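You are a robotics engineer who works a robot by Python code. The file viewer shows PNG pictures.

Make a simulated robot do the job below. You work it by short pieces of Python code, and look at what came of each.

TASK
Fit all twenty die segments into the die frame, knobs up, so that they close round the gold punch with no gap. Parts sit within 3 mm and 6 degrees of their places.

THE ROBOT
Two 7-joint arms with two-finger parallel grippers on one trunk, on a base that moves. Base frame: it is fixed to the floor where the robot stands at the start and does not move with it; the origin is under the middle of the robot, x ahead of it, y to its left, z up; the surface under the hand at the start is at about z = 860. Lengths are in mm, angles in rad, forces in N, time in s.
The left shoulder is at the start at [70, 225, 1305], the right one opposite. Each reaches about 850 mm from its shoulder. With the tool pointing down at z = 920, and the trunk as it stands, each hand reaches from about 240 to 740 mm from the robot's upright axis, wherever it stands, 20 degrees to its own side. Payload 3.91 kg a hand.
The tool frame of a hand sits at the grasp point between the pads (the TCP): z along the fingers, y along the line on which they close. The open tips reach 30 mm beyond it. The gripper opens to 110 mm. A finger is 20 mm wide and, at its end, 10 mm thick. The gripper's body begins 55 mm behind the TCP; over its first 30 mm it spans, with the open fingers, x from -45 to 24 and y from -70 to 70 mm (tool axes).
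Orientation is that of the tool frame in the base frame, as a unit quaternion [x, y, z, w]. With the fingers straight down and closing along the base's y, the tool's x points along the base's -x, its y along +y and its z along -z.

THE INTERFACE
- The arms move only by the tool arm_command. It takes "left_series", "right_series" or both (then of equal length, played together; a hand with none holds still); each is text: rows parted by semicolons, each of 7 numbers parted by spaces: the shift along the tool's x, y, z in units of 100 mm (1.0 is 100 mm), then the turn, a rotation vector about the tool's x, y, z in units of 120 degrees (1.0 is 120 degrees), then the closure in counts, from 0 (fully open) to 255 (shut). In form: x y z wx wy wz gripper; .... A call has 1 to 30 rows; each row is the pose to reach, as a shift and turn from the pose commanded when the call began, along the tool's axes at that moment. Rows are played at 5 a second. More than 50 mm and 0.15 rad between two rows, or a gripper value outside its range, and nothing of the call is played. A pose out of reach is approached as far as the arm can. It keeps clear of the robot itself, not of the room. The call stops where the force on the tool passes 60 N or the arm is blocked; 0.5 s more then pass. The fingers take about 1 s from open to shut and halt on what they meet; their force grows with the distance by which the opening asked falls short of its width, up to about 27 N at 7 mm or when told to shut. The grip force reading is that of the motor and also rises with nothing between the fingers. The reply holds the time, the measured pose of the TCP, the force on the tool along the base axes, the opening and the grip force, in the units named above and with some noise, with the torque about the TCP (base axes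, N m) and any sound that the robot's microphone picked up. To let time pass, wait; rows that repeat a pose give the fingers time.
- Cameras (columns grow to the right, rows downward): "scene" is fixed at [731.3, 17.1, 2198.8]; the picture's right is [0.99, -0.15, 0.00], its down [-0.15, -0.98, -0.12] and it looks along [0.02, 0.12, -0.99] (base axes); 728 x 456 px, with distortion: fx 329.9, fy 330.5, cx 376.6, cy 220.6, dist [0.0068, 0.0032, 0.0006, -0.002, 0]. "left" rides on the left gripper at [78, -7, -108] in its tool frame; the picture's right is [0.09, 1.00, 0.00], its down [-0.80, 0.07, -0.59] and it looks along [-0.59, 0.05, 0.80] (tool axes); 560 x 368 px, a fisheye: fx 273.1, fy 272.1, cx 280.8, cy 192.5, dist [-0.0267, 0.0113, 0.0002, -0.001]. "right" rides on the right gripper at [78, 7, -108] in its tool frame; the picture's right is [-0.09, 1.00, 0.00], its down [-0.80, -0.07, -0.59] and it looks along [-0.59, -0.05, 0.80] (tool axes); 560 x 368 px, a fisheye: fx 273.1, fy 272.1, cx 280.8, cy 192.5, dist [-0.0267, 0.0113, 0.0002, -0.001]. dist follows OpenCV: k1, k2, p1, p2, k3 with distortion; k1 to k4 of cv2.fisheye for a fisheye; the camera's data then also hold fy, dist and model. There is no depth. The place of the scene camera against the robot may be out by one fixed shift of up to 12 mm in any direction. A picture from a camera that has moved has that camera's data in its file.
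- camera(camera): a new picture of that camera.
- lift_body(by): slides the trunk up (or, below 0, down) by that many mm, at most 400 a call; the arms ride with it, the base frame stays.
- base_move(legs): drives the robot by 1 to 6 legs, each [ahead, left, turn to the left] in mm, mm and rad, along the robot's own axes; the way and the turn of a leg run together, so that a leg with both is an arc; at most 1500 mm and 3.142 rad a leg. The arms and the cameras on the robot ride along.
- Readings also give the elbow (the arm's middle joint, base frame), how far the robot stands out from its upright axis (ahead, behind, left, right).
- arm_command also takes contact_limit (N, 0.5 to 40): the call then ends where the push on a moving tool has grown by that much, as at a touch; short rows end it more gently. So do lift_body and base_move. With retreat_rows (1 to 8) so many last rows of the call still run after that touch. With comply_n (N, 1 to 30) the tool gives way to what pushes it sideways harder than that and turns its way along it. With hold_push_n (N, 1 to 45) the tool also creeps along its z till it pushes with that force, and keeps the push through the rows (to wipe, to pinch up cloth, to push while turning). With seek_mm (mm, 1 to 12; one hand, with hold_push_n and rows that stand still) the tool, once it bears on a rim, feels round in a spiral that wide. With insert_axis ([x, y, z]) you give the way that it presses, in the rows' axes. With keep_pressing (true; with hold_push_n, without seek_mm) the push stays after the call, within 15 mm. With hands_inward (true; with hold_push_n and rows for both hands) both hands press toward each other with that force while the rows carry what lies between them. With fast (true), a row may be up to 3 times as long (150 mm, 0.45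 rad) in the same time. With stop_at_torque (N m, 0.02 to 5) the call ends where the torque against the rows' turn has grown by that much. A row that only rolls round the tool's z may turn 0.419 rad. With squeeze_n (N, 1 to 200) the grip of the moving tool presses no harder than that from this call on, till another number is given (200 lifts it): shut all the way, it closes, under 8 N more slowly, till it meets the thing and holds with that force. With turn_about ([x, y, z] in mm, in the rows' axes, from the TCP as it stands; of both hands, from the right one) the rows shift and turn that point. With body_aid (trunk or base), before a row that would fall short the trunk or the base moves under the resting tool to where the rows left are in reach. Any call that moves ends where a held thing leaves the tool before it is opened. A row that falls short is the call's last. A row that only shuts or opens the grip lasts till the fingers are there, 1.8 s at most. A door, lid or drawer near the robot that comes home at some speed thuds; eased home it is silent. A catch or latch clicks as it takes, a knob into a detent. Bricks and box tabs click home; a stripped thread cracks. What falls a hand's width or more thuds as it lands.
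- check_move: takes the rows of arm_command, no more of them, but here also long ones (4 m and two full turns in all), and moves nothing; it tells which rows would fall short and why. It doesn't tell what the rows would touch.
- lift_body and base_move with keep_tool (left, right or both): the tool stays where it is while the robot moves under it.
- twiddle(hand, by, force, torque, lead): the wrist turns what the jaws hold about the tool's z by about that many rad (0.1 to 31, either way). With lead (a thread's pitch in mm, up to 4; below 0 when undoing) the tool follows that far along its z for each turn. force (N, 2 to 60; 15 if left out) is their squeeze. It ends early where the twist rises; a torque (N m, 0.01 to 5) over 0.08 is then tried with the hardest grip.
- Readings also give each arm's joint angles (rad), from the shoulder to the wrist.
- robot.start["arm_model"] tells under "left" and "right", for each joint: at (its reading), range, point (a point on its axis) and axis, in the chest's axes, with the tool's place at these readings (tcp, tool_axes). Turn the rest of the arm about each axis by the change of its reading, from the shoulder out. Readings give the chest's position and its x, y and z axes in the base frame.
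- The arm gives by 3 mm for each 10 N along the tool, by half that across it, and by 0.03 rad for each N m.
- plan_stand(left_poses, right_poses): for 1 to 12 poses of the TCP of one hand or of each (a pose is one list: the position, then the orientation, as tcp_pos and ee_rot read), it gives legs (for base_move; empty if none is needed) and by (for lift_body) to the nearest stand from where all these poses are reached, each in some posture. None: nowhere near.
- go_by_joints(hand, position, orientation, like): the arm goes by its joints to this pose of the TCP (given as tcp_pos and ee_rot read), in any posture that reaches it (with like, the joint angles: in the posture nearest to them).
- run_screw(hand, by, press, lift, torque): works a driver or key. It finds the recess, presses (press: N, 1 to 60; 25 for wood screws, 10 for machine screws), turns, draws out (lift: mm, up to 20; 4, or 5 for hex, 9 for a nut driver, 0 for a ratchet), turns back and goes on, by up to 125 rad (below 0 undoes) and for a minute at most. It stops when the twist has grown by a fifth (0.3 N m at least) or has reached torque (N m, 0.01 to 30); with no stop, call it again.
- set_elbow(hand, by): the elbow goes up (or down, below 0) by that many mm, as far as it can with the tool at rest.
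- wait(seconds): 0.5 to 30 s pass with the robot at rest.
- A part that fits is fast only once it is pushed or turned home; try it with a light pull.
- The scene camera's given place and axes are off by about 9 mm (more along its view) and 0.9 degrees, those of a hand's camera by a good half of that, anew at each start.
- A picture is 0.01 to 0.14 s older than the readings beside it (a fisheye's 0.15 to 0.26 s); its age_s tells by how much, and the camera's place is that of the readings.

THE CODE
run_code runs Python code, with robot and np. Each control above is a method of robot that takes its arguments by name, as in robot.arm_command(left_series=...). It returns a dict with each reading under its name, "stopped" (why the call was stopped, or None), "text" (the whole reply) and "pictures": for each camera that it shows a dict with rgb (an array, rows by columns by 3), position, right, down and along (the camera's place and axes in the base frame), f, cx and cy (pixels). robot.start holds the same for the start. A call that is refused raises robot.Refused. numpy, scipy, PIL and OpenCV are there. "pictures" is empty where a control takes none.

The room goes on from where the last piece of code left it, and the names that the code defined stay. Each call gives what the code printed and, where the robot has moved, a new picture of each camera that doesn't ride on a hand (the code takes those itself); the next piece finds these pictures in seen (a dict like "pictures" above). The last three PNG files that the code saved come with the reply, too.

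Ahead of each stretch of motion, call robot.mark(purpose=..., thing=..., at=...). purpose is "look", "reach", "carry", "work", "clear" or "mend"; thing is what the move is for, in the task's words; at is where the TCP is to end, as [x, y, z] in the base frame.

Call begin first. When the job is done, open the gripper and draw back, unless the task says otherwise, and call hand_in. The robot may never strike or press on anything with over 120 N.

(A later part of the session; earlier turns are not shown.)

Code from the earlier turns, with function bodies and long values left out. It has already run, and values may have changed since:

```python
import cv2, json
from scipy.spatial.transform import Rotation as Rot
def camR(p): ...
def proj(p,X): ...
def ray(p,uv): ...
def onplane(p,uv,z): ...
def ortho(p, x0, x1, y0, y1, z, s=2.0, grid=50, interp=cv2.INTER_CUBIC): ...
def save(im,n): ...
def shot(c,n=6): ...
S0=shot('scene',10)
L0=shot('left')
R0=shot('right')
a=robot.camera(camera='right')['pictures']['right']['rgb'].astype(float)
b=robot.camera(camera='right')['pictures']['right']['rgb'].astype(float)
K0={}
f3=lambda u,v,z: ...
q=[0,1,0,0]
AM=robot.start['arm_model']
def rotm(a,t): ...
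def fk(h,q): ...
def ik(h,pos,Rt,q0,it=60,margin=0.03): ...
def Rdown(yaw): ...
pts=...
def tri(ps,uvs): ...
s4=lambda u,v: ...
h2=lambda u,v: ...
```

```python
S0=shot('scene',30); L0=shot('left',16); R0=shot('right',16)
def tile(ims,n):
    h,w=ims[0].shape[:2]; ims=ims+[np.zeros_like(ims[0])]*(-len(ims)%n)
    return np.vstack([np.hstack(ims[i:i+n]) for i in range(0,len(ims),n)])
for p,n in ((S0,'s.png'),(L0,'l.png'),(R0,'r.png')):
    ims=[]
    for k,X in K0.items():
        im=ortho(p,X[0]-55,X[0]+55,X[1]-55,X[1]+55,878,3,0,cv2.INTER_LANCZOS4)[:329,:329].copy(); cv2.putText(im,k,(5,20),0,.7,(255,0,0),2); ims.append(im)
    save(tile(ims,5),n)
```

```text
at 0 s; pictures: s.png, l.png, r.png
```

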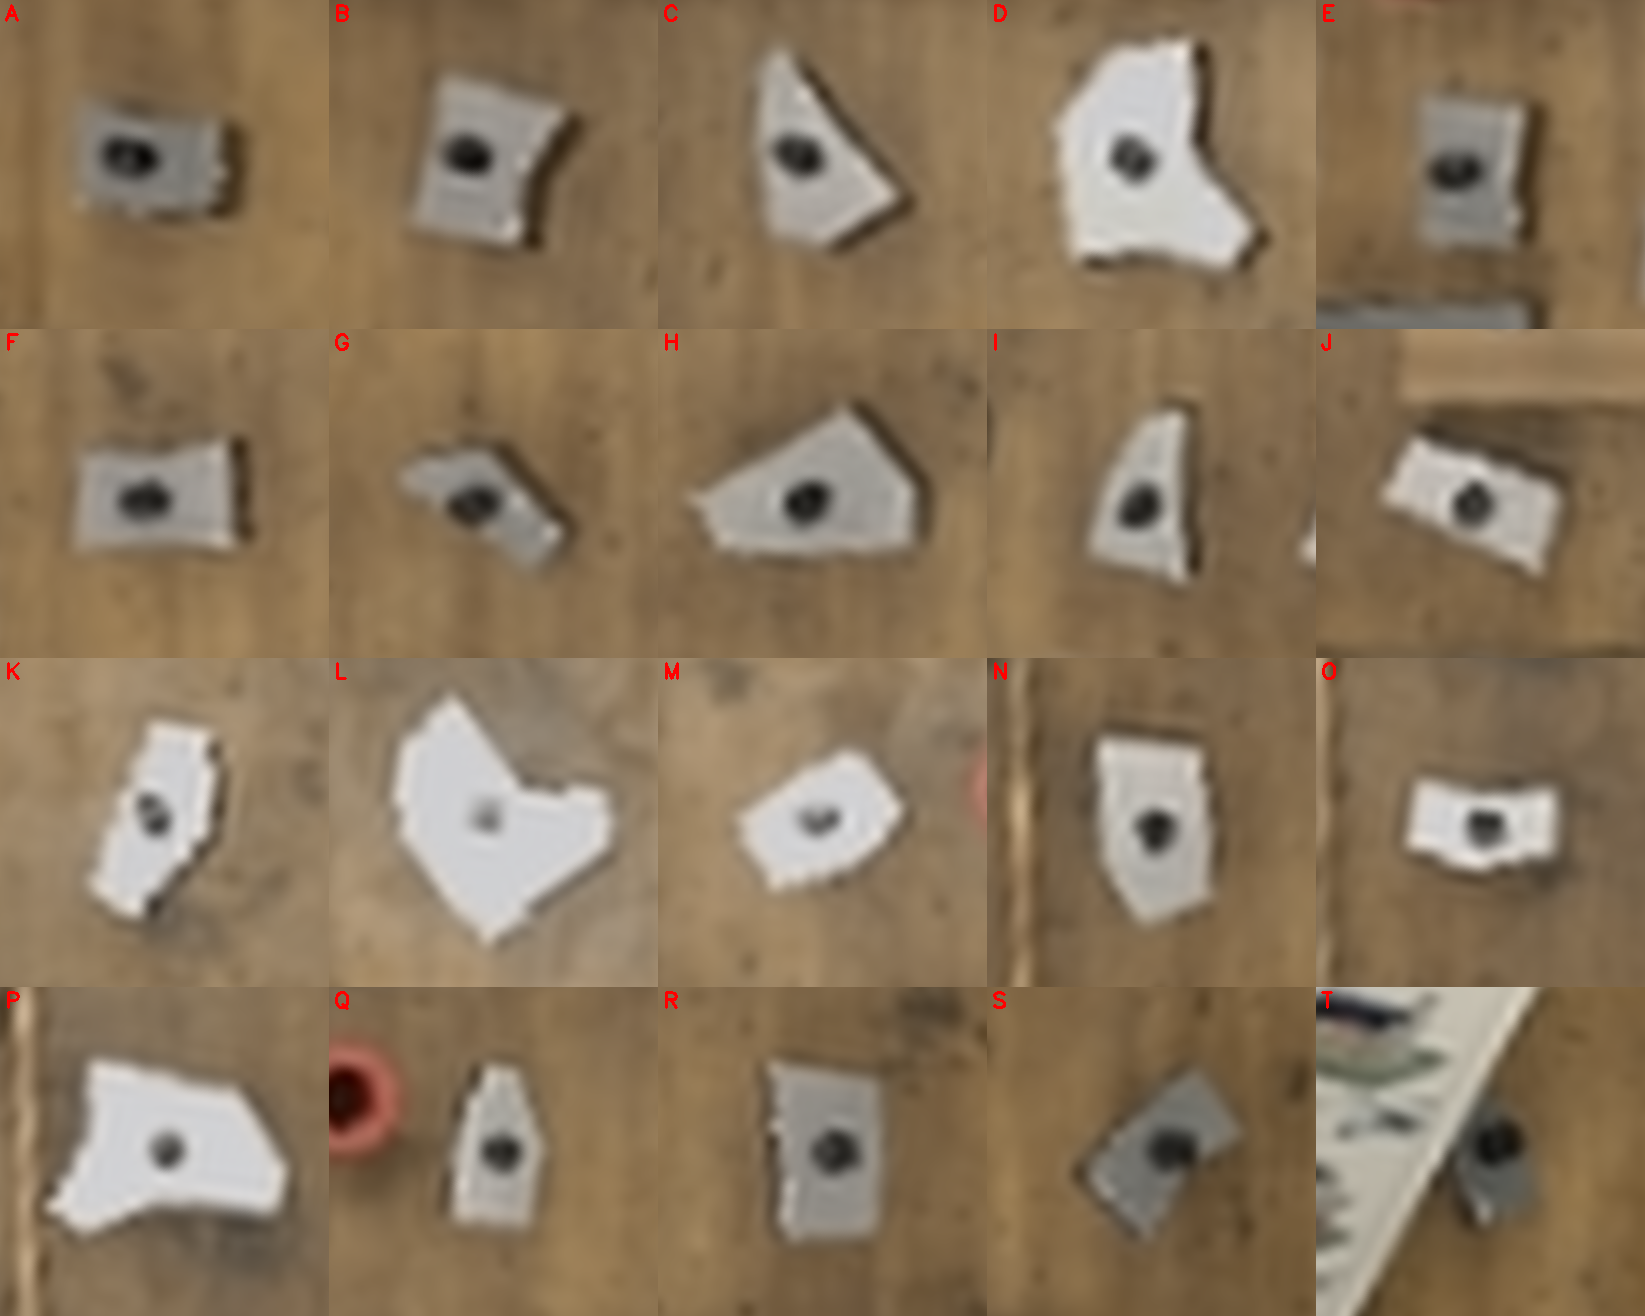

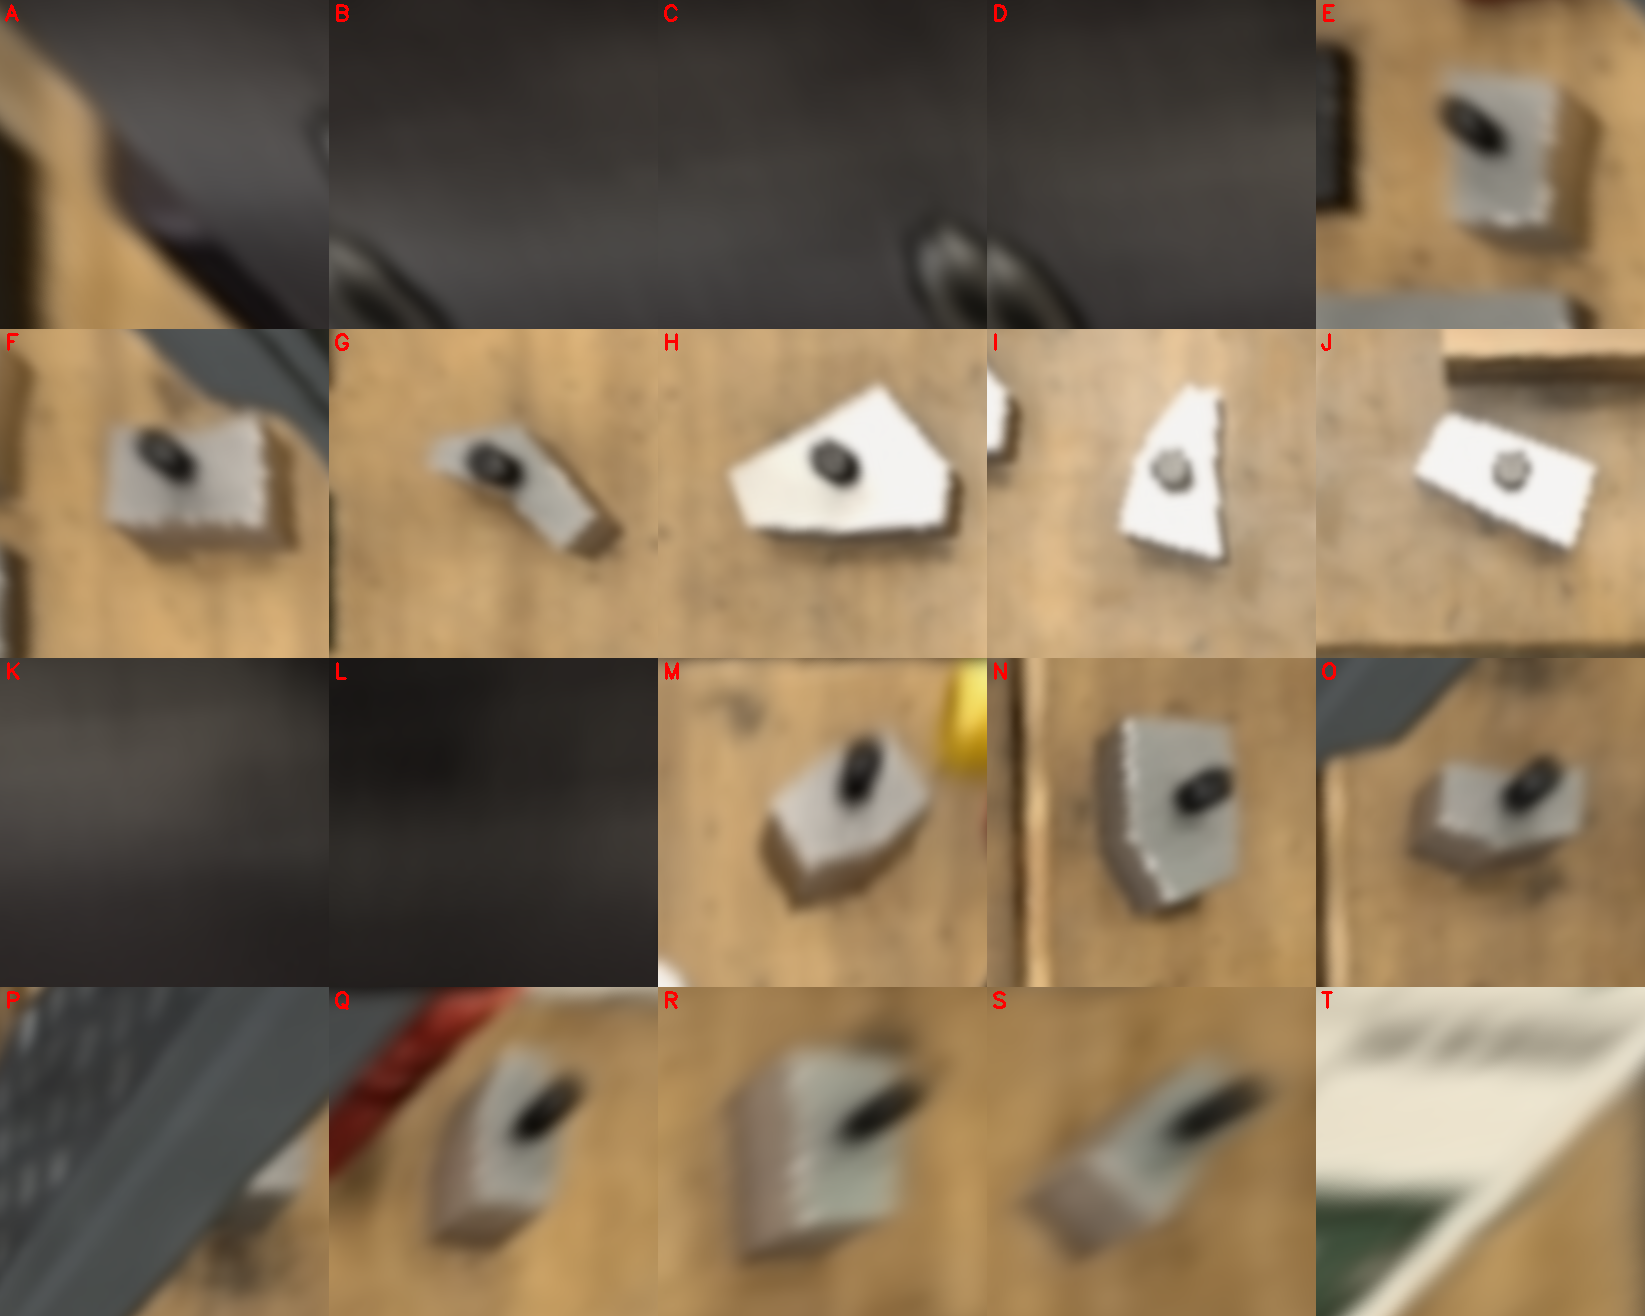

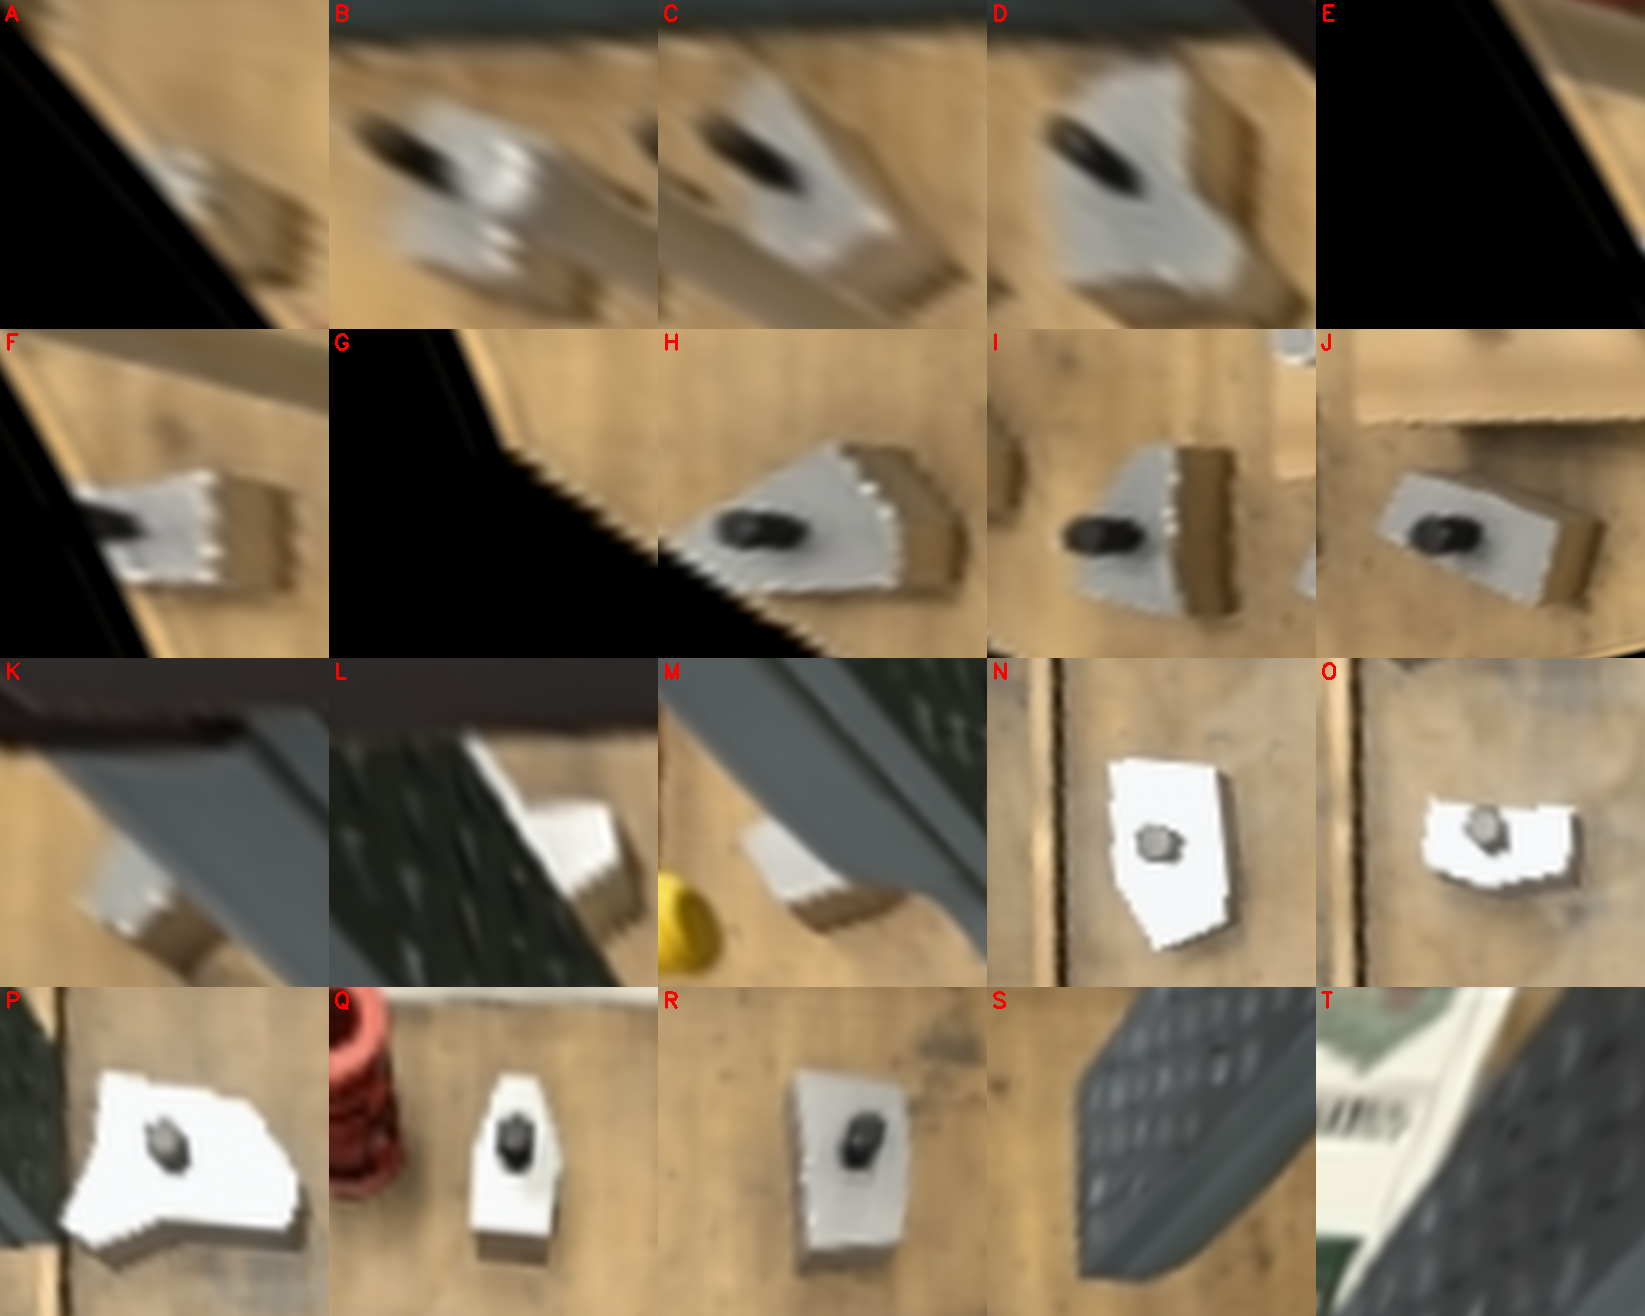

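```python
Dpx=[[(415,418),(353,335),(334,180)],[(508,362),(500,275),(476,178)],[(635,343),(628,258),(634,176)],[(756,340),(749,278),(776,173)],[(847,346),(856,272),(838,172)],[(978,356),(977,265),(986,169)],[(1076,372),(1090,270),(1104,166)],[(1165,397),(1235,315),(1313,213)],[(1225,438),(1305,417),(1398,376)],[(1222,504),(1308,528),(1402,523)],[(1158,553),(1232,652),(1212,803)],[(1086,578),(1102,680),(1137,805)],[(957,603),(962,712),(986,812)],[(806,622),(828,715),(805,818)],[(686,630),(682,712),(699,820)],[(596,630),(577,715),(611,822)],[(484,615),(477,720),(476,826)],[(418,567),(354,657),(192,648)],[(401,527),(297,579),(190,576)],[(398,481),(298,458),(188,471)]]
Cpx={19:[(186,268),(272,183)],6:[(1252,162)],7:[(1397,296)],9:[(1405,715),(1325,800)],16:[(275,829),(193,745)]}
px2w=lambda a:np.array([[670-r/4,-100-c/4] for c,r in a])
DV=np.array([px2w(d) for d in Dpx]); CN={k:px2w(v) for k,v in Cpx.items()}
def slotpoly(i,DV,CN):
    return np.vstack([DV[i]]+([CN[i]] if i in CN else [])+[DV[(i+1)%20][::-1]])
def centroid(P):
    x,y=P.T; x1,y1=np.roll(x,-1),np.roll(y,-1); c=x*y1-x1*y; A=c.sum()/2
    return np.array([((x+x1)*c).sum(),((y+y1)*c).sum()])/(6*A)
def rot2(t): return np.array([[np.cos(t),-np.sin(t)],[np.sin(t),np.cos(t)]])
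def inset(P,d):
    x,y=P.T; s=np.sign((x*np.roll(y,-1)-np.roll(x,-1)*y).sum())
    E=np.roll(P,-1,0)-P; E/=np.linalg.norm(E,axis=1)[:,None]; N=s*np.c_[-E[:,1],E[:,0]]; Np=np.roll(N,1,0)
    return P+d*(N+Np)/(1+(N*Np).sum(1))[:,None]
SP=[slotpoly(i,DV,CN) for i in range(20)]; SC=np.array([centroid(P) for P in SP])
from scipy.optimize import minimize, linear_sum_assignment, least_squares
def rend(P,s=2,n=220):
    im=np.zeros((n*4,n*4),np.uint8); q=np.c_[(55-P[:,1])*s*4-.5,(55-P[:,0])*s*4-.5]
    cv2.fillPoly(im,[np.round(q*16).astype(np.int32)],255,cv2.LINE_8,4)
    return cv2.GaussianBlur(cv2.resize(im,(n,n),interpolation=cv2.INTER_AREA).astype(np.float32)/255,(0,0),3.5)
MK={}
for k,X in K0.items():
    im=ortho(S0,X[0]-55,X[0]+55.1,X[1]-55,X[1]+55.1,880,2,0).astype(np.float32)[:220,:220]
    bg=np.median(im.reshape(-1,3),0)
    yy,xx=np.mgrid[:220,:220]; rr=np.hypot(yy-110,xx-110)
    fg=np.percentile(im[...,2][rr<30],75)
    m=np.clip((im[...,2]-bg[2])/(fg-bg[2]),0,1); m[m<.15]=0; m[rr<17]=1
    n,lab=cv2.connectedComponents((m>.5).astype(np.uint8)); keep=cv2.dilate((lab==lab[110,110]).astype(np.uint8),np.ones((11,11)))
    m*=keep
    cs,_=cv2.findContours((m>.5).astype(np.uint8),cv2.RETR_EXTERNAL,cv2.CHAIN_APPROX_NONE); f=np.zeros((220,220),np.uint8); cv2.drawContours(f,cs,-1,1,-1)
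    MK[k]=cv2.GaussianBlur(f.astype(np.float32),(0,0),2.5)
keys=list(K0); angs=np.radians(np.arange(0,360,3))
T_=[[rend((inset(SP[i],.5)-SC[i])@rot2(a).T) for a in angs] for i in range(20)]
COST=np.zeros((20,20,len(angs)))
for j,k in enumerate(keys):
    m=MK[k]; yy,xx=np.mgrid[:220,:220]; cy=(m*yy).sum()/m.sum(); cx=(m*xx).sum()/m.sum()
    ms=cv2.warpAffine(m,np.float32([[1,0,109.5-cx],[0,1,109.5-cy]]),(220,220))
    for i in range(20): COST[j,i]=[((t-ms)**2).sum()/4 for t in T_[i]]
C=COST.min(2); C[19]=0; rj,ci=linear_sum_assignment(C)
for j,i in zip(rj,ci):
    o=np.argsort(COST[j].min(1))[:3]
    a=COST[j,i].argmin(); a2=COST[j,i][np.abs((np.arange(120)-a+60)%120-60)>20].min()
    print(keys[j],'->',i,int(C[j,i]),'ang',a*3,'alt',int(a2),SC[i].round(),[(int(x),int(COST[j,x].min()),int(COST[j,x].argmin()*3)) for x in o])
save(tile([np.dstack([MK[k]*255]*3) for k in keys],5),'m.png')
im=ortho(R0,430,670,-500,-100,868,4,50)
for i in range(20):
    q=np.c_[(-100-SP[i][:,1])*4,(670-SP[i][:,0])*4]; cv2.polylines(im,[q.astype(np.int32)],True,(255,0,0),1); cv2.putText(im,str(i),tuple(int(v) for v in q.mean(0)),0,.7,(255,255,0),2)
save(im,'r.png')
```

```text
A -> 2 108 ang 90 alt 172 [ 606. -274.] [(5, 48, 90), (4, 72, 84), (13, 86, 84)]
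B -> 12 151 ang 162 alt 228 [ 491. -323.] [(12, 151, 162), (4, 221, 345), (13, 246, 342)]
C -> 7 179 ang 258 alt 580 [ 585. -424.] [(7, 179, 258), (18, 319, 108), (15, 334, 27)]
D -> 9 60 ang 186 alt 1033 [ 508. -425.] [(9, 60, 186), (16, 87, 270), (19, 120, 0)]
E -> 1 178 ang 354 alt 241 [ 605. -240.] [(15, 135, 177), (4, 144, 0), (1, 178, 354)]
F -> 4 93 ang 270 alt 121 [ 605. -329.] [(15, 62, 90), (5, 87, 276), (4, 93, 270)]
G -> 17 60 ang 132 alt 341 [ 519. -176.] [(17, 60, 132), (14, 198, 228), (3, 216, 231)]
H -> 6 99 ang 312 alt 489 [ 604. -394.] [(6, 99, 312), (7, 331, 339), (0, 365, 270)]
I -> 8 97 ang 249 alt 301 [ 554. -431.] [(18, 79, 72), (8, 97, 249), (15, 126, 348)]
J -> 5 117 ang 252 alt 159 [ 604. -359.] [(5, 117, 252), (15, 132, 66), (18, 137, 153)]
K -> 10 30 ang 324 alt 158 [ 500. -390.] [(10, 30, 324), (18, 206, 237), (15, 232, 147)]
L -> 16 44 ang 309 alt 1062 [ 490. -188.] [(16, 44, 309), (9, 65, 225), (19, 150, 39)]
M -> 13 16 ang 300 alt 34 [ 490. -288.] [(13, 16, 300), (4, 86, 297), (1, 100, 291)]
N -> 0 31 ang 354 alt 139 [ 599. -206.] [(0, 31, 354), (11, 65, 174), (7, 164, 54)]
O -> 14 8 ang 81 alt 101 [ 489. -260.] [(14, 8, 81), (5, 91, 93), (18, 94, 351)]
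P -> 19 19 ang 258 alt 935 [ 583. -171.] [(19, 19, 258), (9, 169, 81), (16, 195, 168)]
Q -> 18 11 ang 81 alt 155 [ 541. -171.] [(18, 11, 81), (14, 77, 171), (5, 82, 180)]
R -> 11 20 ang 171 alt 116 [ 494. -360.] [(11, 20, 171), (0, 72, 348), (12, 139, 174)]
S -> 15 84 ang 315 alt 219 [ 488. -234.] [(15, 84, 315), (5, 142, 141), (14, 160, 315)]
T -> 3 0 ang 171 alt 3815 [ 604. -301.] [(16, 2056, 273), (9, 2134, 192), (19, 2285, 6)]
at 0 s; pictures: m.png, r.png
```

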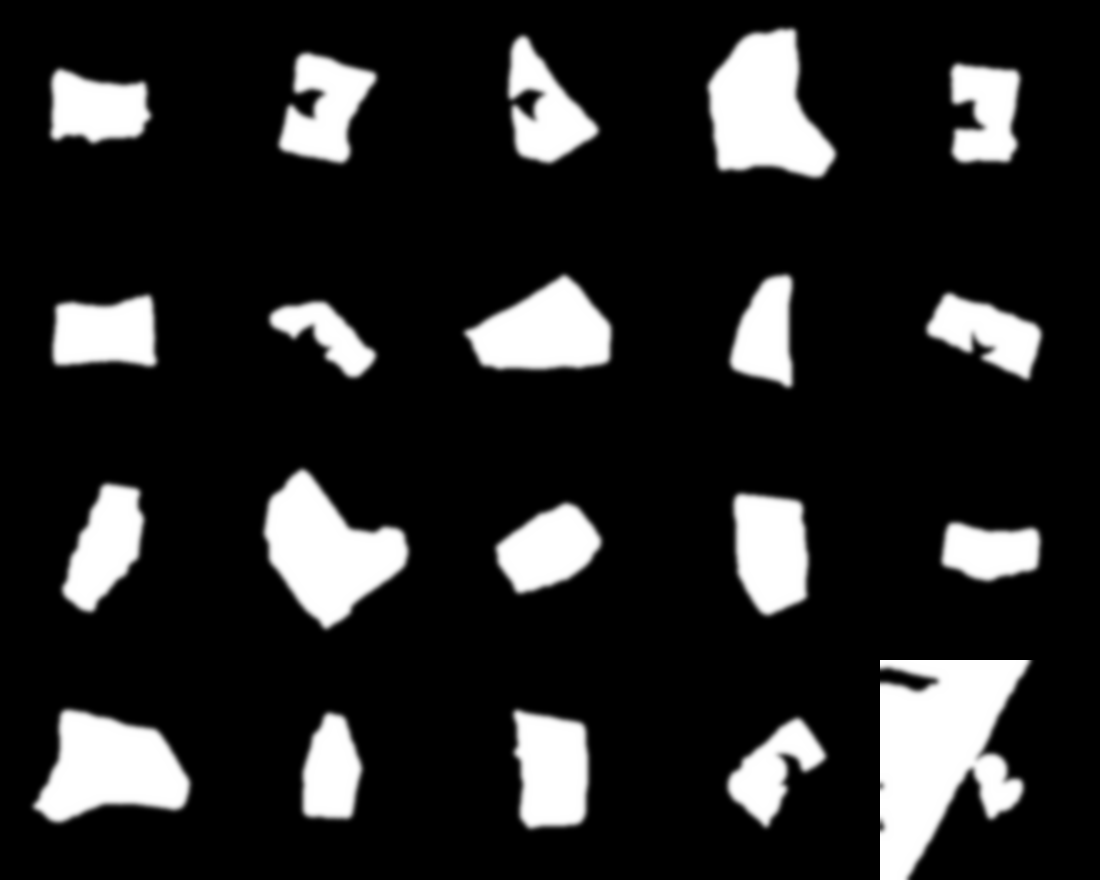

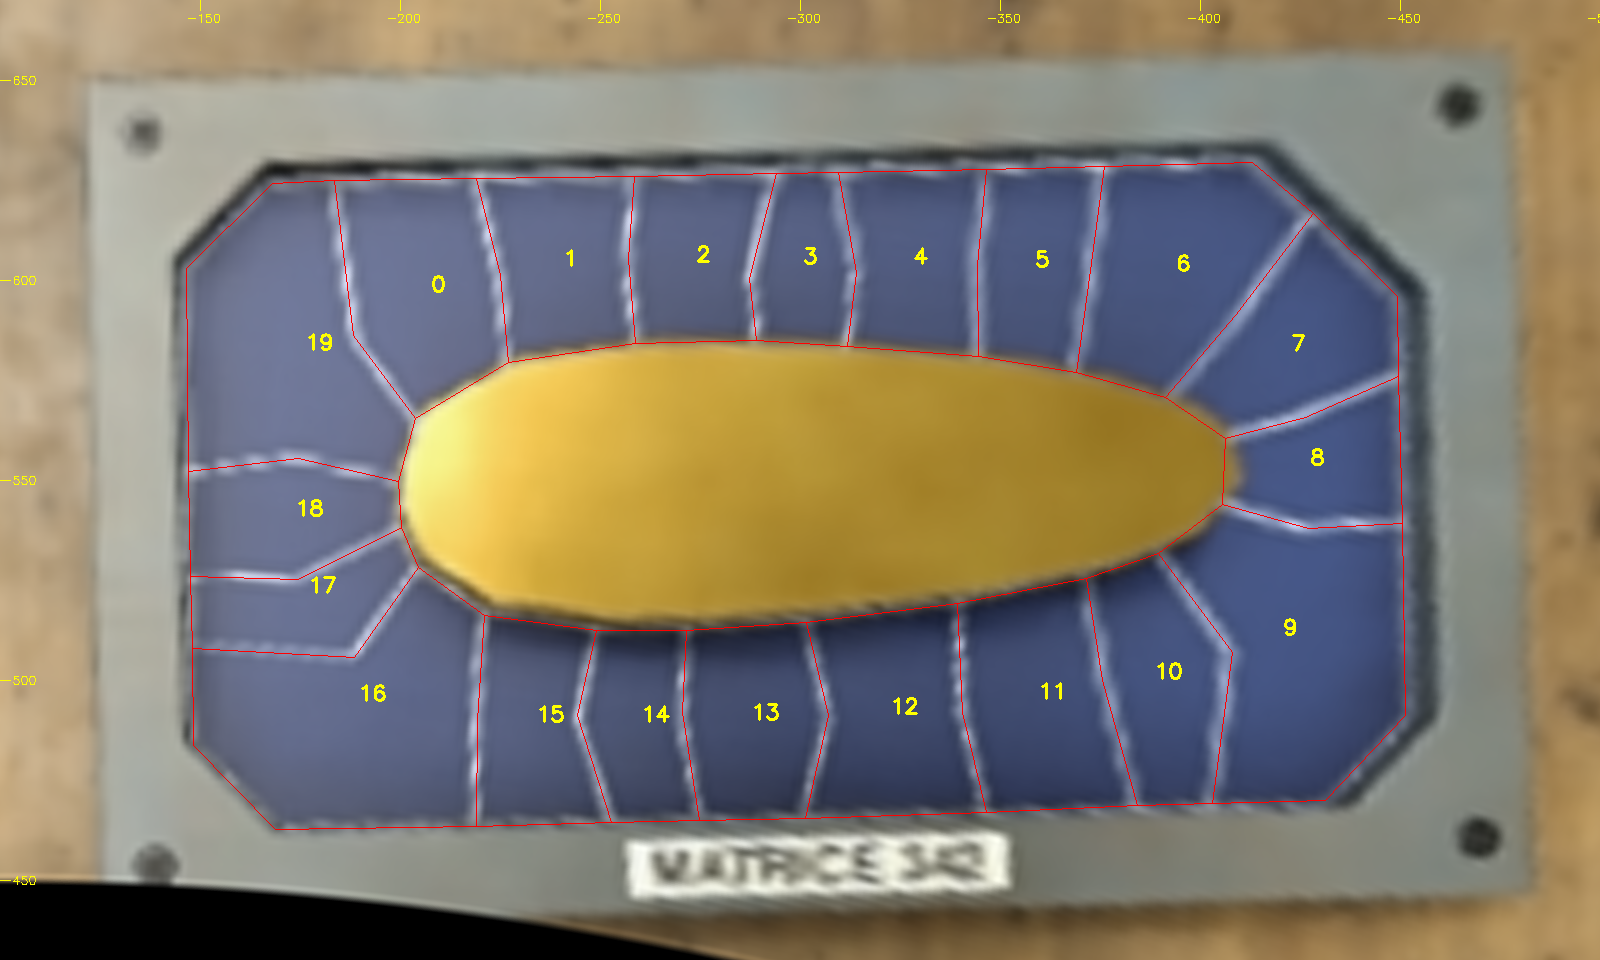

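```python
st=robot.start
for k in ['left_tcp_pos','left_ee_rot','right_tcp_pos','right_ee_rot','robot x, y, heading']: print(k,repr(st[k]))
for h,p in (('left',L0),('right',R0)):
    Rt=Rot.from_quat(st[h+'_ee_rot']).as_matrix(); print(h,(Rt.T@(p['position']-st[h+'_tcp_pos'])).round(2)); print((Rt.T@camR(p)).T.round(4))
LAST=dict(st); LOG=[]
CMDR={h:Rot.from_quat(st[h+'_ee_rot']).as_matrix() for h in ('left','right')}
def pose(h): return np.array(LAST[h+'_tcp_pos'],float),Rot.from_quat(LAST[h+'_ee_rot']).as_matrix()
def yawof(R): return np.arctan2(-R[1,0],-R[0,0])
def wrap(a): return (a+np.pi)%(2*np.pi)-np.pi
def note(r):
    global LAST
    LAST={**LAST,**{k:v for k,v in r.items() if k!='pictures'}}; LOG.append({k:v for k,v in r.items() if k!='pictures'})
def brief(h):
    p,R=pose(h); print(f"t={LAST['time']} {h} pos={p} yaw={np.degrees(yawof(R)):.1f} tilt={np.degrees(R[:2,2]).round(2)} gap={LAST[h+'_finger_gap']} gf={LAST[h+'_gripper_force']} F={LAST[h+'_ft_force']} q={LAST[h+'_joint angles']} elbow={LAST[h+'_elbow']} stopped={LAST['stopped']}")
def counts(gap): return int(round(np.clip(255*(1-gap/110.),0,255)))
GRIP={'left':0,'right':0}
def mkpath(p0,vias,rad=40):
    W=[np.array(p0,float)]+[np.array(v,float) for v in vias]; out=[W[0]]
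    for i in range(1,len(W)-1):
        a,b,c=W[i-1],W[i],W[i+1]; la=np.linalg.norm(b-a); lc=np.linalg.norm(c-b)
        if la<1e-6 or lc<1e-6: continue
        ra=min(rad,la*(.5 if i>1 else .9)); rc=min(rad,lc*(.5 if i<len(W)-2 else .9))
        s=b+(a-b)/la*ra; e=b+(c-b)/lc*rc
        for t in np.linspace(0,1,12): out.append((1-t)**2*s+2*t*(1-t)*b+t*t*e)
    out.append(W[-1]); out=np.array(out)
    d=np.r_[0,np.cumsum(np.linalg.norm(np.diff(out,axis=0),axis=1)+1e-9)]
    return out,d
def prof(n,ramp=3):
    v=np.minimum(np.minimum(np.arange(n)+.6,n-np.arange(n)-.4),ramp); return np.cumsum(v)/v.sum()
def plan(h,vias,dyaw=0.,grip=None,vmax=46,rad=40,yw=(0,1),gw=(0,1),level=True,nmin=2):
    # returns world poses of the rows
    p0,R0_=pose(h); out,d=mkpath(p0,vias,rad); L=d[-1]
    y0=yawof(R0_); tilt=Rot.from_matrix(Rdown(y0)@R0_.T).as_rotvec() if level else np.zeros(3)
    g0=GRIP[h]; g1=g0 if grip is None else grip
    # common parameter: weighs the way and the turn
    ss=np.linspace(0,1,400); fy=np.clip((ss-yw[0])/(yw[1]-yw[0]),0,1)
    cost=np.r_[0,np.cumsum(np.maximum(np.diff(ss)*L/vmax,np.abs(np.diff(fy)*dyaw)/0.143)+1e-9)]
    for n in range(nmin,91):
        u=prof(n)
        if np.diff(np.r_[0,u]).max()*cost[-1]<=1: break
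    s=np.interp(u*cost[-1],cost,ss); f=np.interp(s,ss,fy); fg=np.clip((s-gw[0])/(gw[1]-gw[0]),0,1)
    P=np.stack([np.interp(s*L,d,out[:,k]) for k in range(3)],1)
    return dict(h=h,p0=p0,R0=R0_,P=P,yaw=f*dyaw,tilt=u[:,None]*tilt,g=np.round(g0+(g1-g0)*fg).astype(int))
def rowtext(pl,i0=0,i1=None,Rc=None):
    h=pl['h']; Rc=CMDR[h] if Rc is None else Rc; rows=[]
    W=lambda i: np.eye(3) if i<0 else rotm([0,0,1],pl['yaw'][i])@Rot.from_rotvec(pl['tilt'][i]).as_matrix()
    pb=pl['p0'] if i0==0 else pl['P'][i0-1]; yb=0 if i0==0 else pl['yaw'][i0-1]
    for i in range(i0,len(pl['P']) if i1 is None else i1):
        dp=Rc.T@(pl['P'][i]-pb); dW=W(i)@W(i0-1).T
        rv=Rot.from_matrix(Rc.T@dW@Rc).as_rotvec()
        want=-(pl['yaw'][i]-yb)
        if abs(want)>2 and rv[2]*want<0: a=np.linalg.norm(rv); rv=rv/a*(a-2*np.pi)
        rows.append(' '.join(f'{v:.5f}' for v in np.r_[dp/100,rv/np.radians(120)])+f" {pl['g'][i]}")
    return '; '.join(rows),dW@Rc
def chk(pl):
    n=len(pl['P']); idx=np.unique(np.linspace(0,n-1,min(n,30)).round().astype(int))
    q={**pl,**{k:pl[k][idx] for k in('P','yaw','tilt','g')}}
    return robot.check_move(**{pl['h']+'_series':rowtext(q)[0]})['text']
def run(pl,quiet=False,**kw):
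    h=pl['h']; n=len(pl['P']); m=-(-n//30); cuts=np.linspace(0,n,m+1).round().astype(int)
    for a,b in zip(cuts[:-1],cuts[1:]):
        t,Rn=rowtext(pl,a,b); r=robot.arm_command(**{h+'_series':t},**kw); note(r)
        if r['stopped']:
            CMDR[h]=pose(h)[1]; print('STOP',r['stopped']); break
        CMDR[h]=Rn; GRIP[h]=int(pl['g'][b-1])
    if not quiet: brief(h)
    return r
pl=plan('right',[[552,-265,1005]]); print(len(pl['P']),chk(pl))
for y in (-90,90):
    print(y,chk(plan('right',[[552,-265,1005],[534,-38,960]],np.radians(y))))
```

```text
left_tcp_pos [472.4, 230.5, 1179.9]
left_ee_rot [0.0, 1.0, 0.0, -0.001]
right_tcp_pos [562.4, -185.3, 1218.0]
right_ee_rot [0.001, 1.0, 0.001, 0.0]
robot x, y, heading [-0.6, 1.1, 0.001]
left [  77.72   -6.9  -107.54]
[[ 0.0876  0.9961  0.002 ]
 [-0.8003  0.0716 -0.5953]
 [-0.5931  0.0506  0.8035]]
right [  79.01    6.95 -106.29]
[[-0.0855  0.9963  0.0022]
 [-0.8016 -0.0676 -0.5939]
 [-0.5916 -0.0525  0.8045]]
8 every row is in reach
-90 right hand would fall short: row 8, 9, 10, 11, 12, 13, 14 (row 8: joint 5, 7 at its end (1 is at the shoulder); short by 37.0 mm and 0.14 rad; another posture of the arm reaches the last pose; with body_aid the robot looks for a place from which the rows are in reach)
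90 every row is in reach
at 0 s; pictures: scene
```

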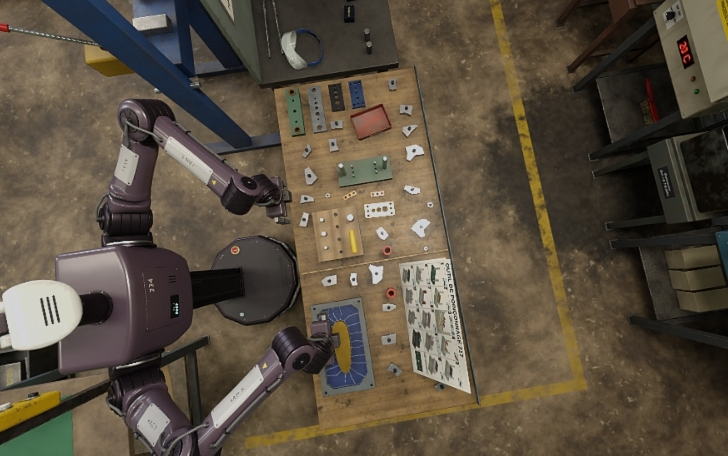

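```python
PICS=[]
def snap(h,tag,n=8):
    p=shot(h,n); del p['read'],p['all']; p['tag']=tag; p['tcp'],p['Rt']=pose(h); p['gap']=LAST[h+'_finger_gap']; p['t']=LAST['time']; p['base']=LAST['robot x, y, heading']
    PICS.append(p); return p
for p,h in((L0,'left'),(R0,'right')):
    p['tag']='start'; p['tcp'],p['Rt']=pose(h); p['gap']=110.; p['t']=0; PICS.append(p)
def big(p,n='p.png',f=2.5): save(cv2.resize(p['rgb'],None,fx=f,fy=f,interpolation=cv2.INTER_CUBIC),n)
robot.mark(purpose='look',thing='outlines of the places in the die frame',at=[548,-270,1010])
r=run(plan('right',[[548,-270,1010]]))
print(r['text'])
p=snap('right','frame1',16); big(p)
print(p['position'],p['Rt'].T@(p['position']-p['tcp']),(p['Rt'].T@camR(p)).T)
save(ortho(p,430,670,-500,-100,868,4,50),'r.png')
```

```text
t=2.6 right pos=[ 547.9 -272.1 1009.4] yaw=-0.1 tilt=[-0.11  0.11] gap=109.9 gf=0.0 F=[-0.7, -0.1, -0.2] q=[1.925, 0.675, -2.239, 1.484, -1.152, 0.307, 2.353] elbow=[302.6, -399.3, 1380.3] stopped=None
time: 2.6
left_tcp_pos: [472.4, 230.0, 1179.7]
left_ee_rot: [0.0, 1.0, 0.0, -0.001]
left_ft_force: [-0.6, -0.4, -0.3]
left_wrist_torque: [0.03, 0.01, 0.03]
left_finger_gap: 110.0
left_gripper_force: 0.0
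left_joint angles: [2.325, 0.763, -2.107, 1.824, -1.464, 0.508, 2.513]
left_elbow: [246.4, 423.1, 1452.2]
right_tcp_pos: [547.9, -272.1, 1009.4]
right_ee_rot: [0.001, 1.0, 0.001, -0.001]
right_ft_force: [-0.7, -0.1, -0.2]
right_wrist_torque: [-0.04, 0.0, 0.01]
right_finger_gap: 109.9
right_gripper_force: 0.0
right_joint angles: [1.925, 0.675, -2.239, 1.484, -1.152, 0.307, 2.353]
right_elbow: [302.6, -399.3, 1380.3]
right joints allow a turn about the tool's z of: [0.698, -5.411]
trunk travel left (down, up): [-800.0, 140.0]
robot x, y, heading: [-0.6, 1.1, 0.001]
stands out: [600.0, 265.0, 498.0, 481.0]
chest position: [6.4, -0.7, 1304.1]
chest axes: [[1.0, 0.0, -0.0045], [0.0, 1.0, 0.0001], [0.0045, -0.0001, 1.0]]
[ 470.5 -264.3 1117. ] [  77.63068931    7.85999862 -107.42930931] [[-0.08451165  0.99636679  0.00302156]
 [-0.80014387 -0.06590792 -0.59623595]
 [-0.59381213 -0.052821    0.80280887]]
at 3 s; pictures: scene, p.png, r.png
```

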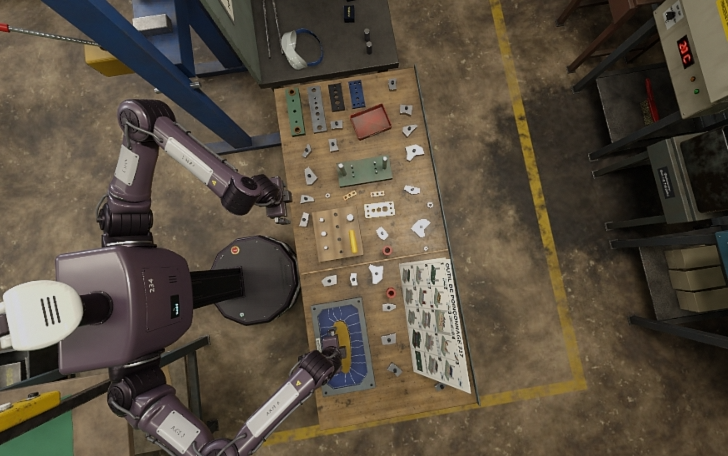

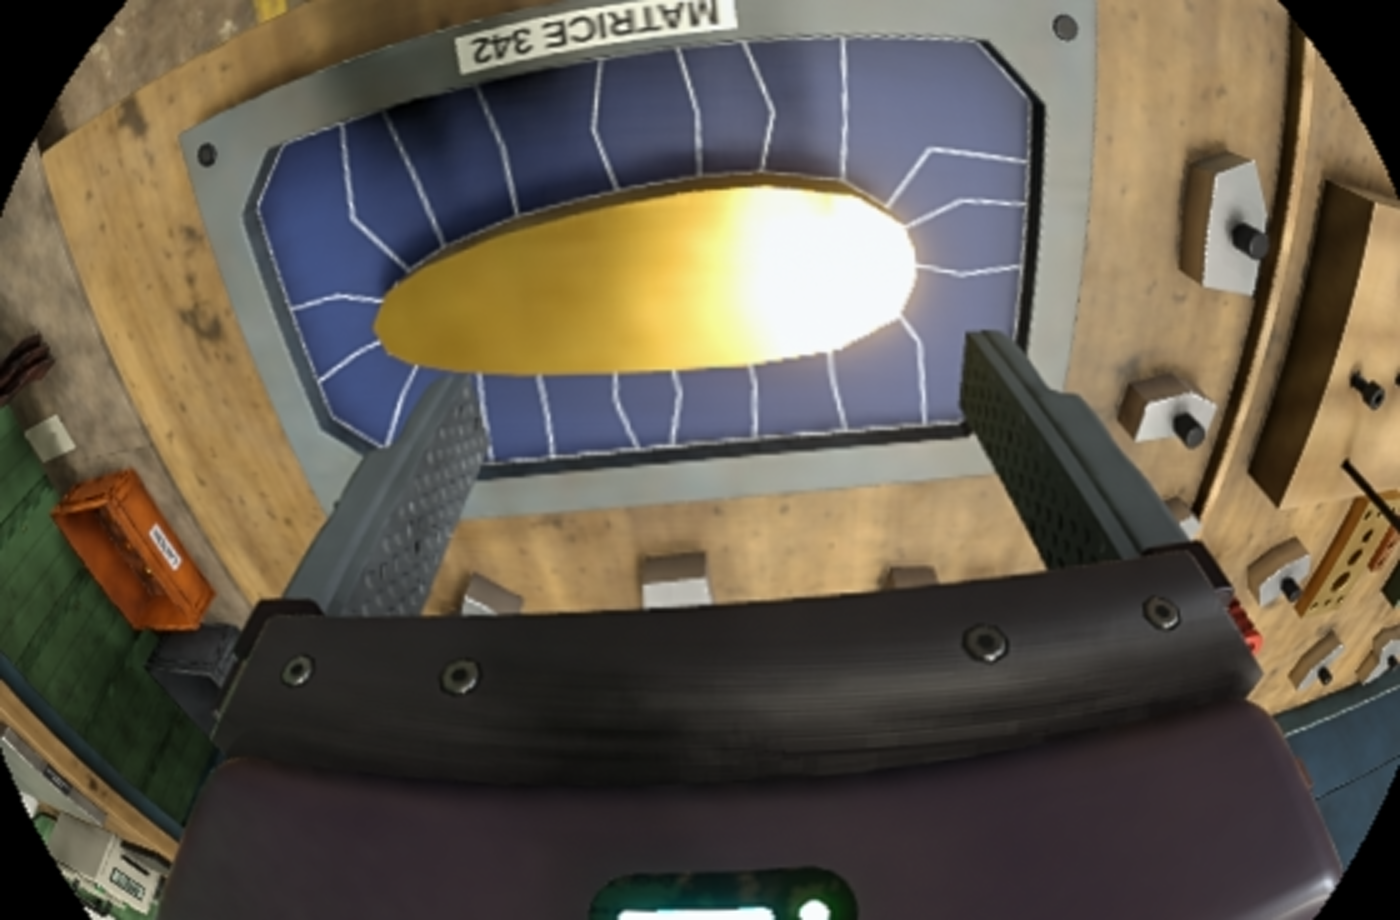

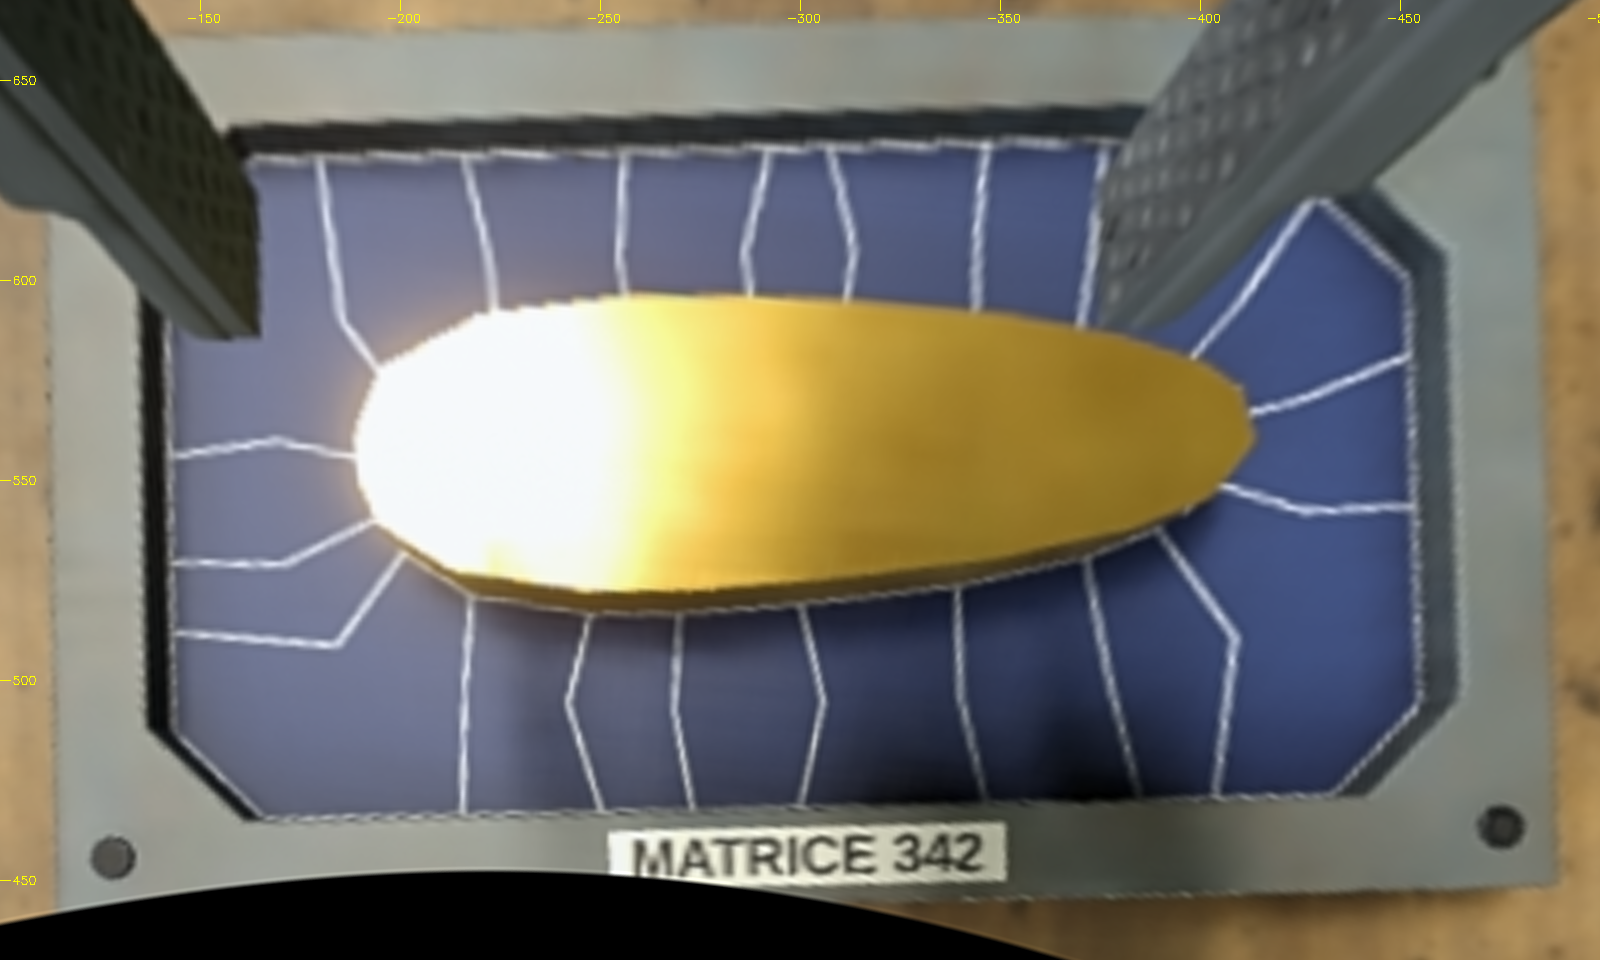

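```python
l=robot.camera(camera='left')['pictures']['left']; print(l['position'],l['right'],l['down'],l['along']); print(L0['position'],L0['right'],L0['down'],L0['along'])
print({k:v for k,v in seen['scene'].items() if k!='rgb'})
from scipy.ndimage import map_coordinates, gaussian_filter1d
CAL={'left':np.zeros(6),'right':np.zeros(6)}   # shift (camera axes) and rotvec
def corr(p,cal=None,dp=None):
    if p['cam']=='scene': return p
    c=CAL[p['cam']] if cal is None else cal; d=p.get('dp',np.zeros(6)) if dp is None else dp
    R=camR(p); U,_,Vt=np.linalg.svd(R); R=U@Vt
    pos=p['position']+R@c[:3]+d[:3]; R=Rot.from_rotvec(d[3:]).as_matrix()@R@Rot.from_rotvec(c[3:]).as_matrix()
    return {**p,'position':pos,'right':R[:,0],'down':R[:,1],'along':R[:,2]}
def vcam(p,uv): return ray({**p,'right':np.array([1.,0,0]),'down':np.array([0,1.,0]),'along':np.array([0,0,1.])},uv)
def profiles(q,A,B,z,half,step=1.0,trim=1.5,ds=0.25):
    A=np.array(A,float);B=np.array(B,float); L=np.linalg.norm(B-A); e=(B-A)/L; nrm=np.array([-e[1],e[0]])
    n=max(int((L-2*trim)/step),1); t=trim+(np.arange(n)+.5)*(L-2*trim)/n
    X=np.c_[A+t[:,None]*e,np.full(n,z)]; uv=proj(q,X); ue=proj(q,X+np.r_[e,0]*.5)-uv; un=proj(q,X+np.r_[nrm,0]*.5)-uv
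    ue/=np.linalg.norm(ue,axis=1)[:,None]; ni=np.c_[-ue[:,1],ue[:,0]]; sg=np.sign((ni*un).sum(1)); ni*=sg[:,None]
    ppm=(ni*un).sum(1)*2; s=np.arange(-half,half+1e-6,ds)
    G=uv[:,None]+s[None,:,None]*ni[:,None]
    im=q['rgb']; V=cv2.remap(im,G[...,0].astype(np.float32),G[...,1].astype(np.float32),cv2.INTER_CUBIC,borderValue=0)
    ok=(G[...,0].min(1)>1)&(G[...,0].max(1)<im.shape[1]-2)&(G[...,1].min(1)>1)&(G[...,1].max(1)<im.shape[0]-2)
    return X,uv,ni,ppm,s,V,ok
def blue(c): return (c[...,2]>c[...,0]*1.12+2)&(c[...,2]>c[...,1]*1.12+2)
def ridge(q,A,B,z,rng=2.,both=True,step=1.0):
    X,uv,ni,ppm,s,V,ok=profiles(q,A,B,z,rng+3,step)
    g=V[...,0]*.5+V[...,1]*.5; k=9
    resp=g[:,k:-k]-.5*(g[:,:-2*k]+g[:,2*k:]); resp=gaussian_filter1d(resp,1.5,axis=1); ss=s[k:-k]
    j=resp.argmax(1); i=np.arange(len(j)); ok&=(j>0)&(j<len(ss)-1); j=np.clip(j,1,len(ss)-2)
    a,b,c=resp[i,j-1],resp[i,j],resp[i,j+1]; o=ss[j]+.25*.5*(a-c)/np.minimum(a-2*b+c,-1e-6)
    cl,cr=V[i,j],V[i,j+2*k]
    ok&=(b>14)&((blue(cl)&blue(cr)) if both else (blue(cl)|blue(cr)))&(g[i,j+k]>np.maximum(g[i,j],g[i,j+2*k])+8)
    return (uv+o[:,None]*ni)[ok],ppm[ok],X[ok]
# start guess: floor at 880
cp=R0['position'][:2]; ZF=880.; f=(R0['position'][2]-ZF)/(R0['position'][2]-868)
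DV=cp+(np.array([px2w(d) for d in Dpx])-cp)*f; CN={k:cp+(px2w(v)-cp)*f for k,v in Cpx.items()}
def wdraw(im,P,x1,y1,s,col=(255,0,0),closed=True):
    q=np.c_[(y1-P[:,1])*s-.5,(x1-P[:,0])*s-.5]; cv2.polylines(im,[np.round(q*16).astype(np.int32)],closed,col,1,cv2.LINE_AA,4)
for p,n in((R0,'r.png'),(PICS[2],'p.png')):
    im=ortho(p,430,670,-500,-100,ZF,4,50)
    for i in range(20): wdraw(im,slotpoly(i,DV,CN),670,-100,4)
    save(im,n)
```

```text
[ 395.   223.1 1287.6] [-0.0876  0.9961 -0.0016] [0.8021 0.0715 0.5929] [ 0.5907  0.0506 -0.8053]
[ 394.9  223.6 1287.6] [-0.0876  0.9961 -0.0018] [0.8015 0.0716 0.5937] [ 0.5915  0.0506 -0.8047]
{'position': array([ 731.3,   17.1, 2198.8]), 'right': array([ 0.9885, -0.1513,  0.    ]), 'down': array([-0.1502, -0.9817, -0.1167]), 'along': array([ 0.0177,  0.1154, -0.9932]), 'f': 329.9, 'cx': 376.6, 'cy': 220.6, 'fy': 330.5, 'dist': array([ 0.0068,  0.0032,  0.0006, -0.002 ,  0.    ]), 'model': 'radial', 'age_s': 0.089}
at 3 s; pictures: r.png, p.png
```

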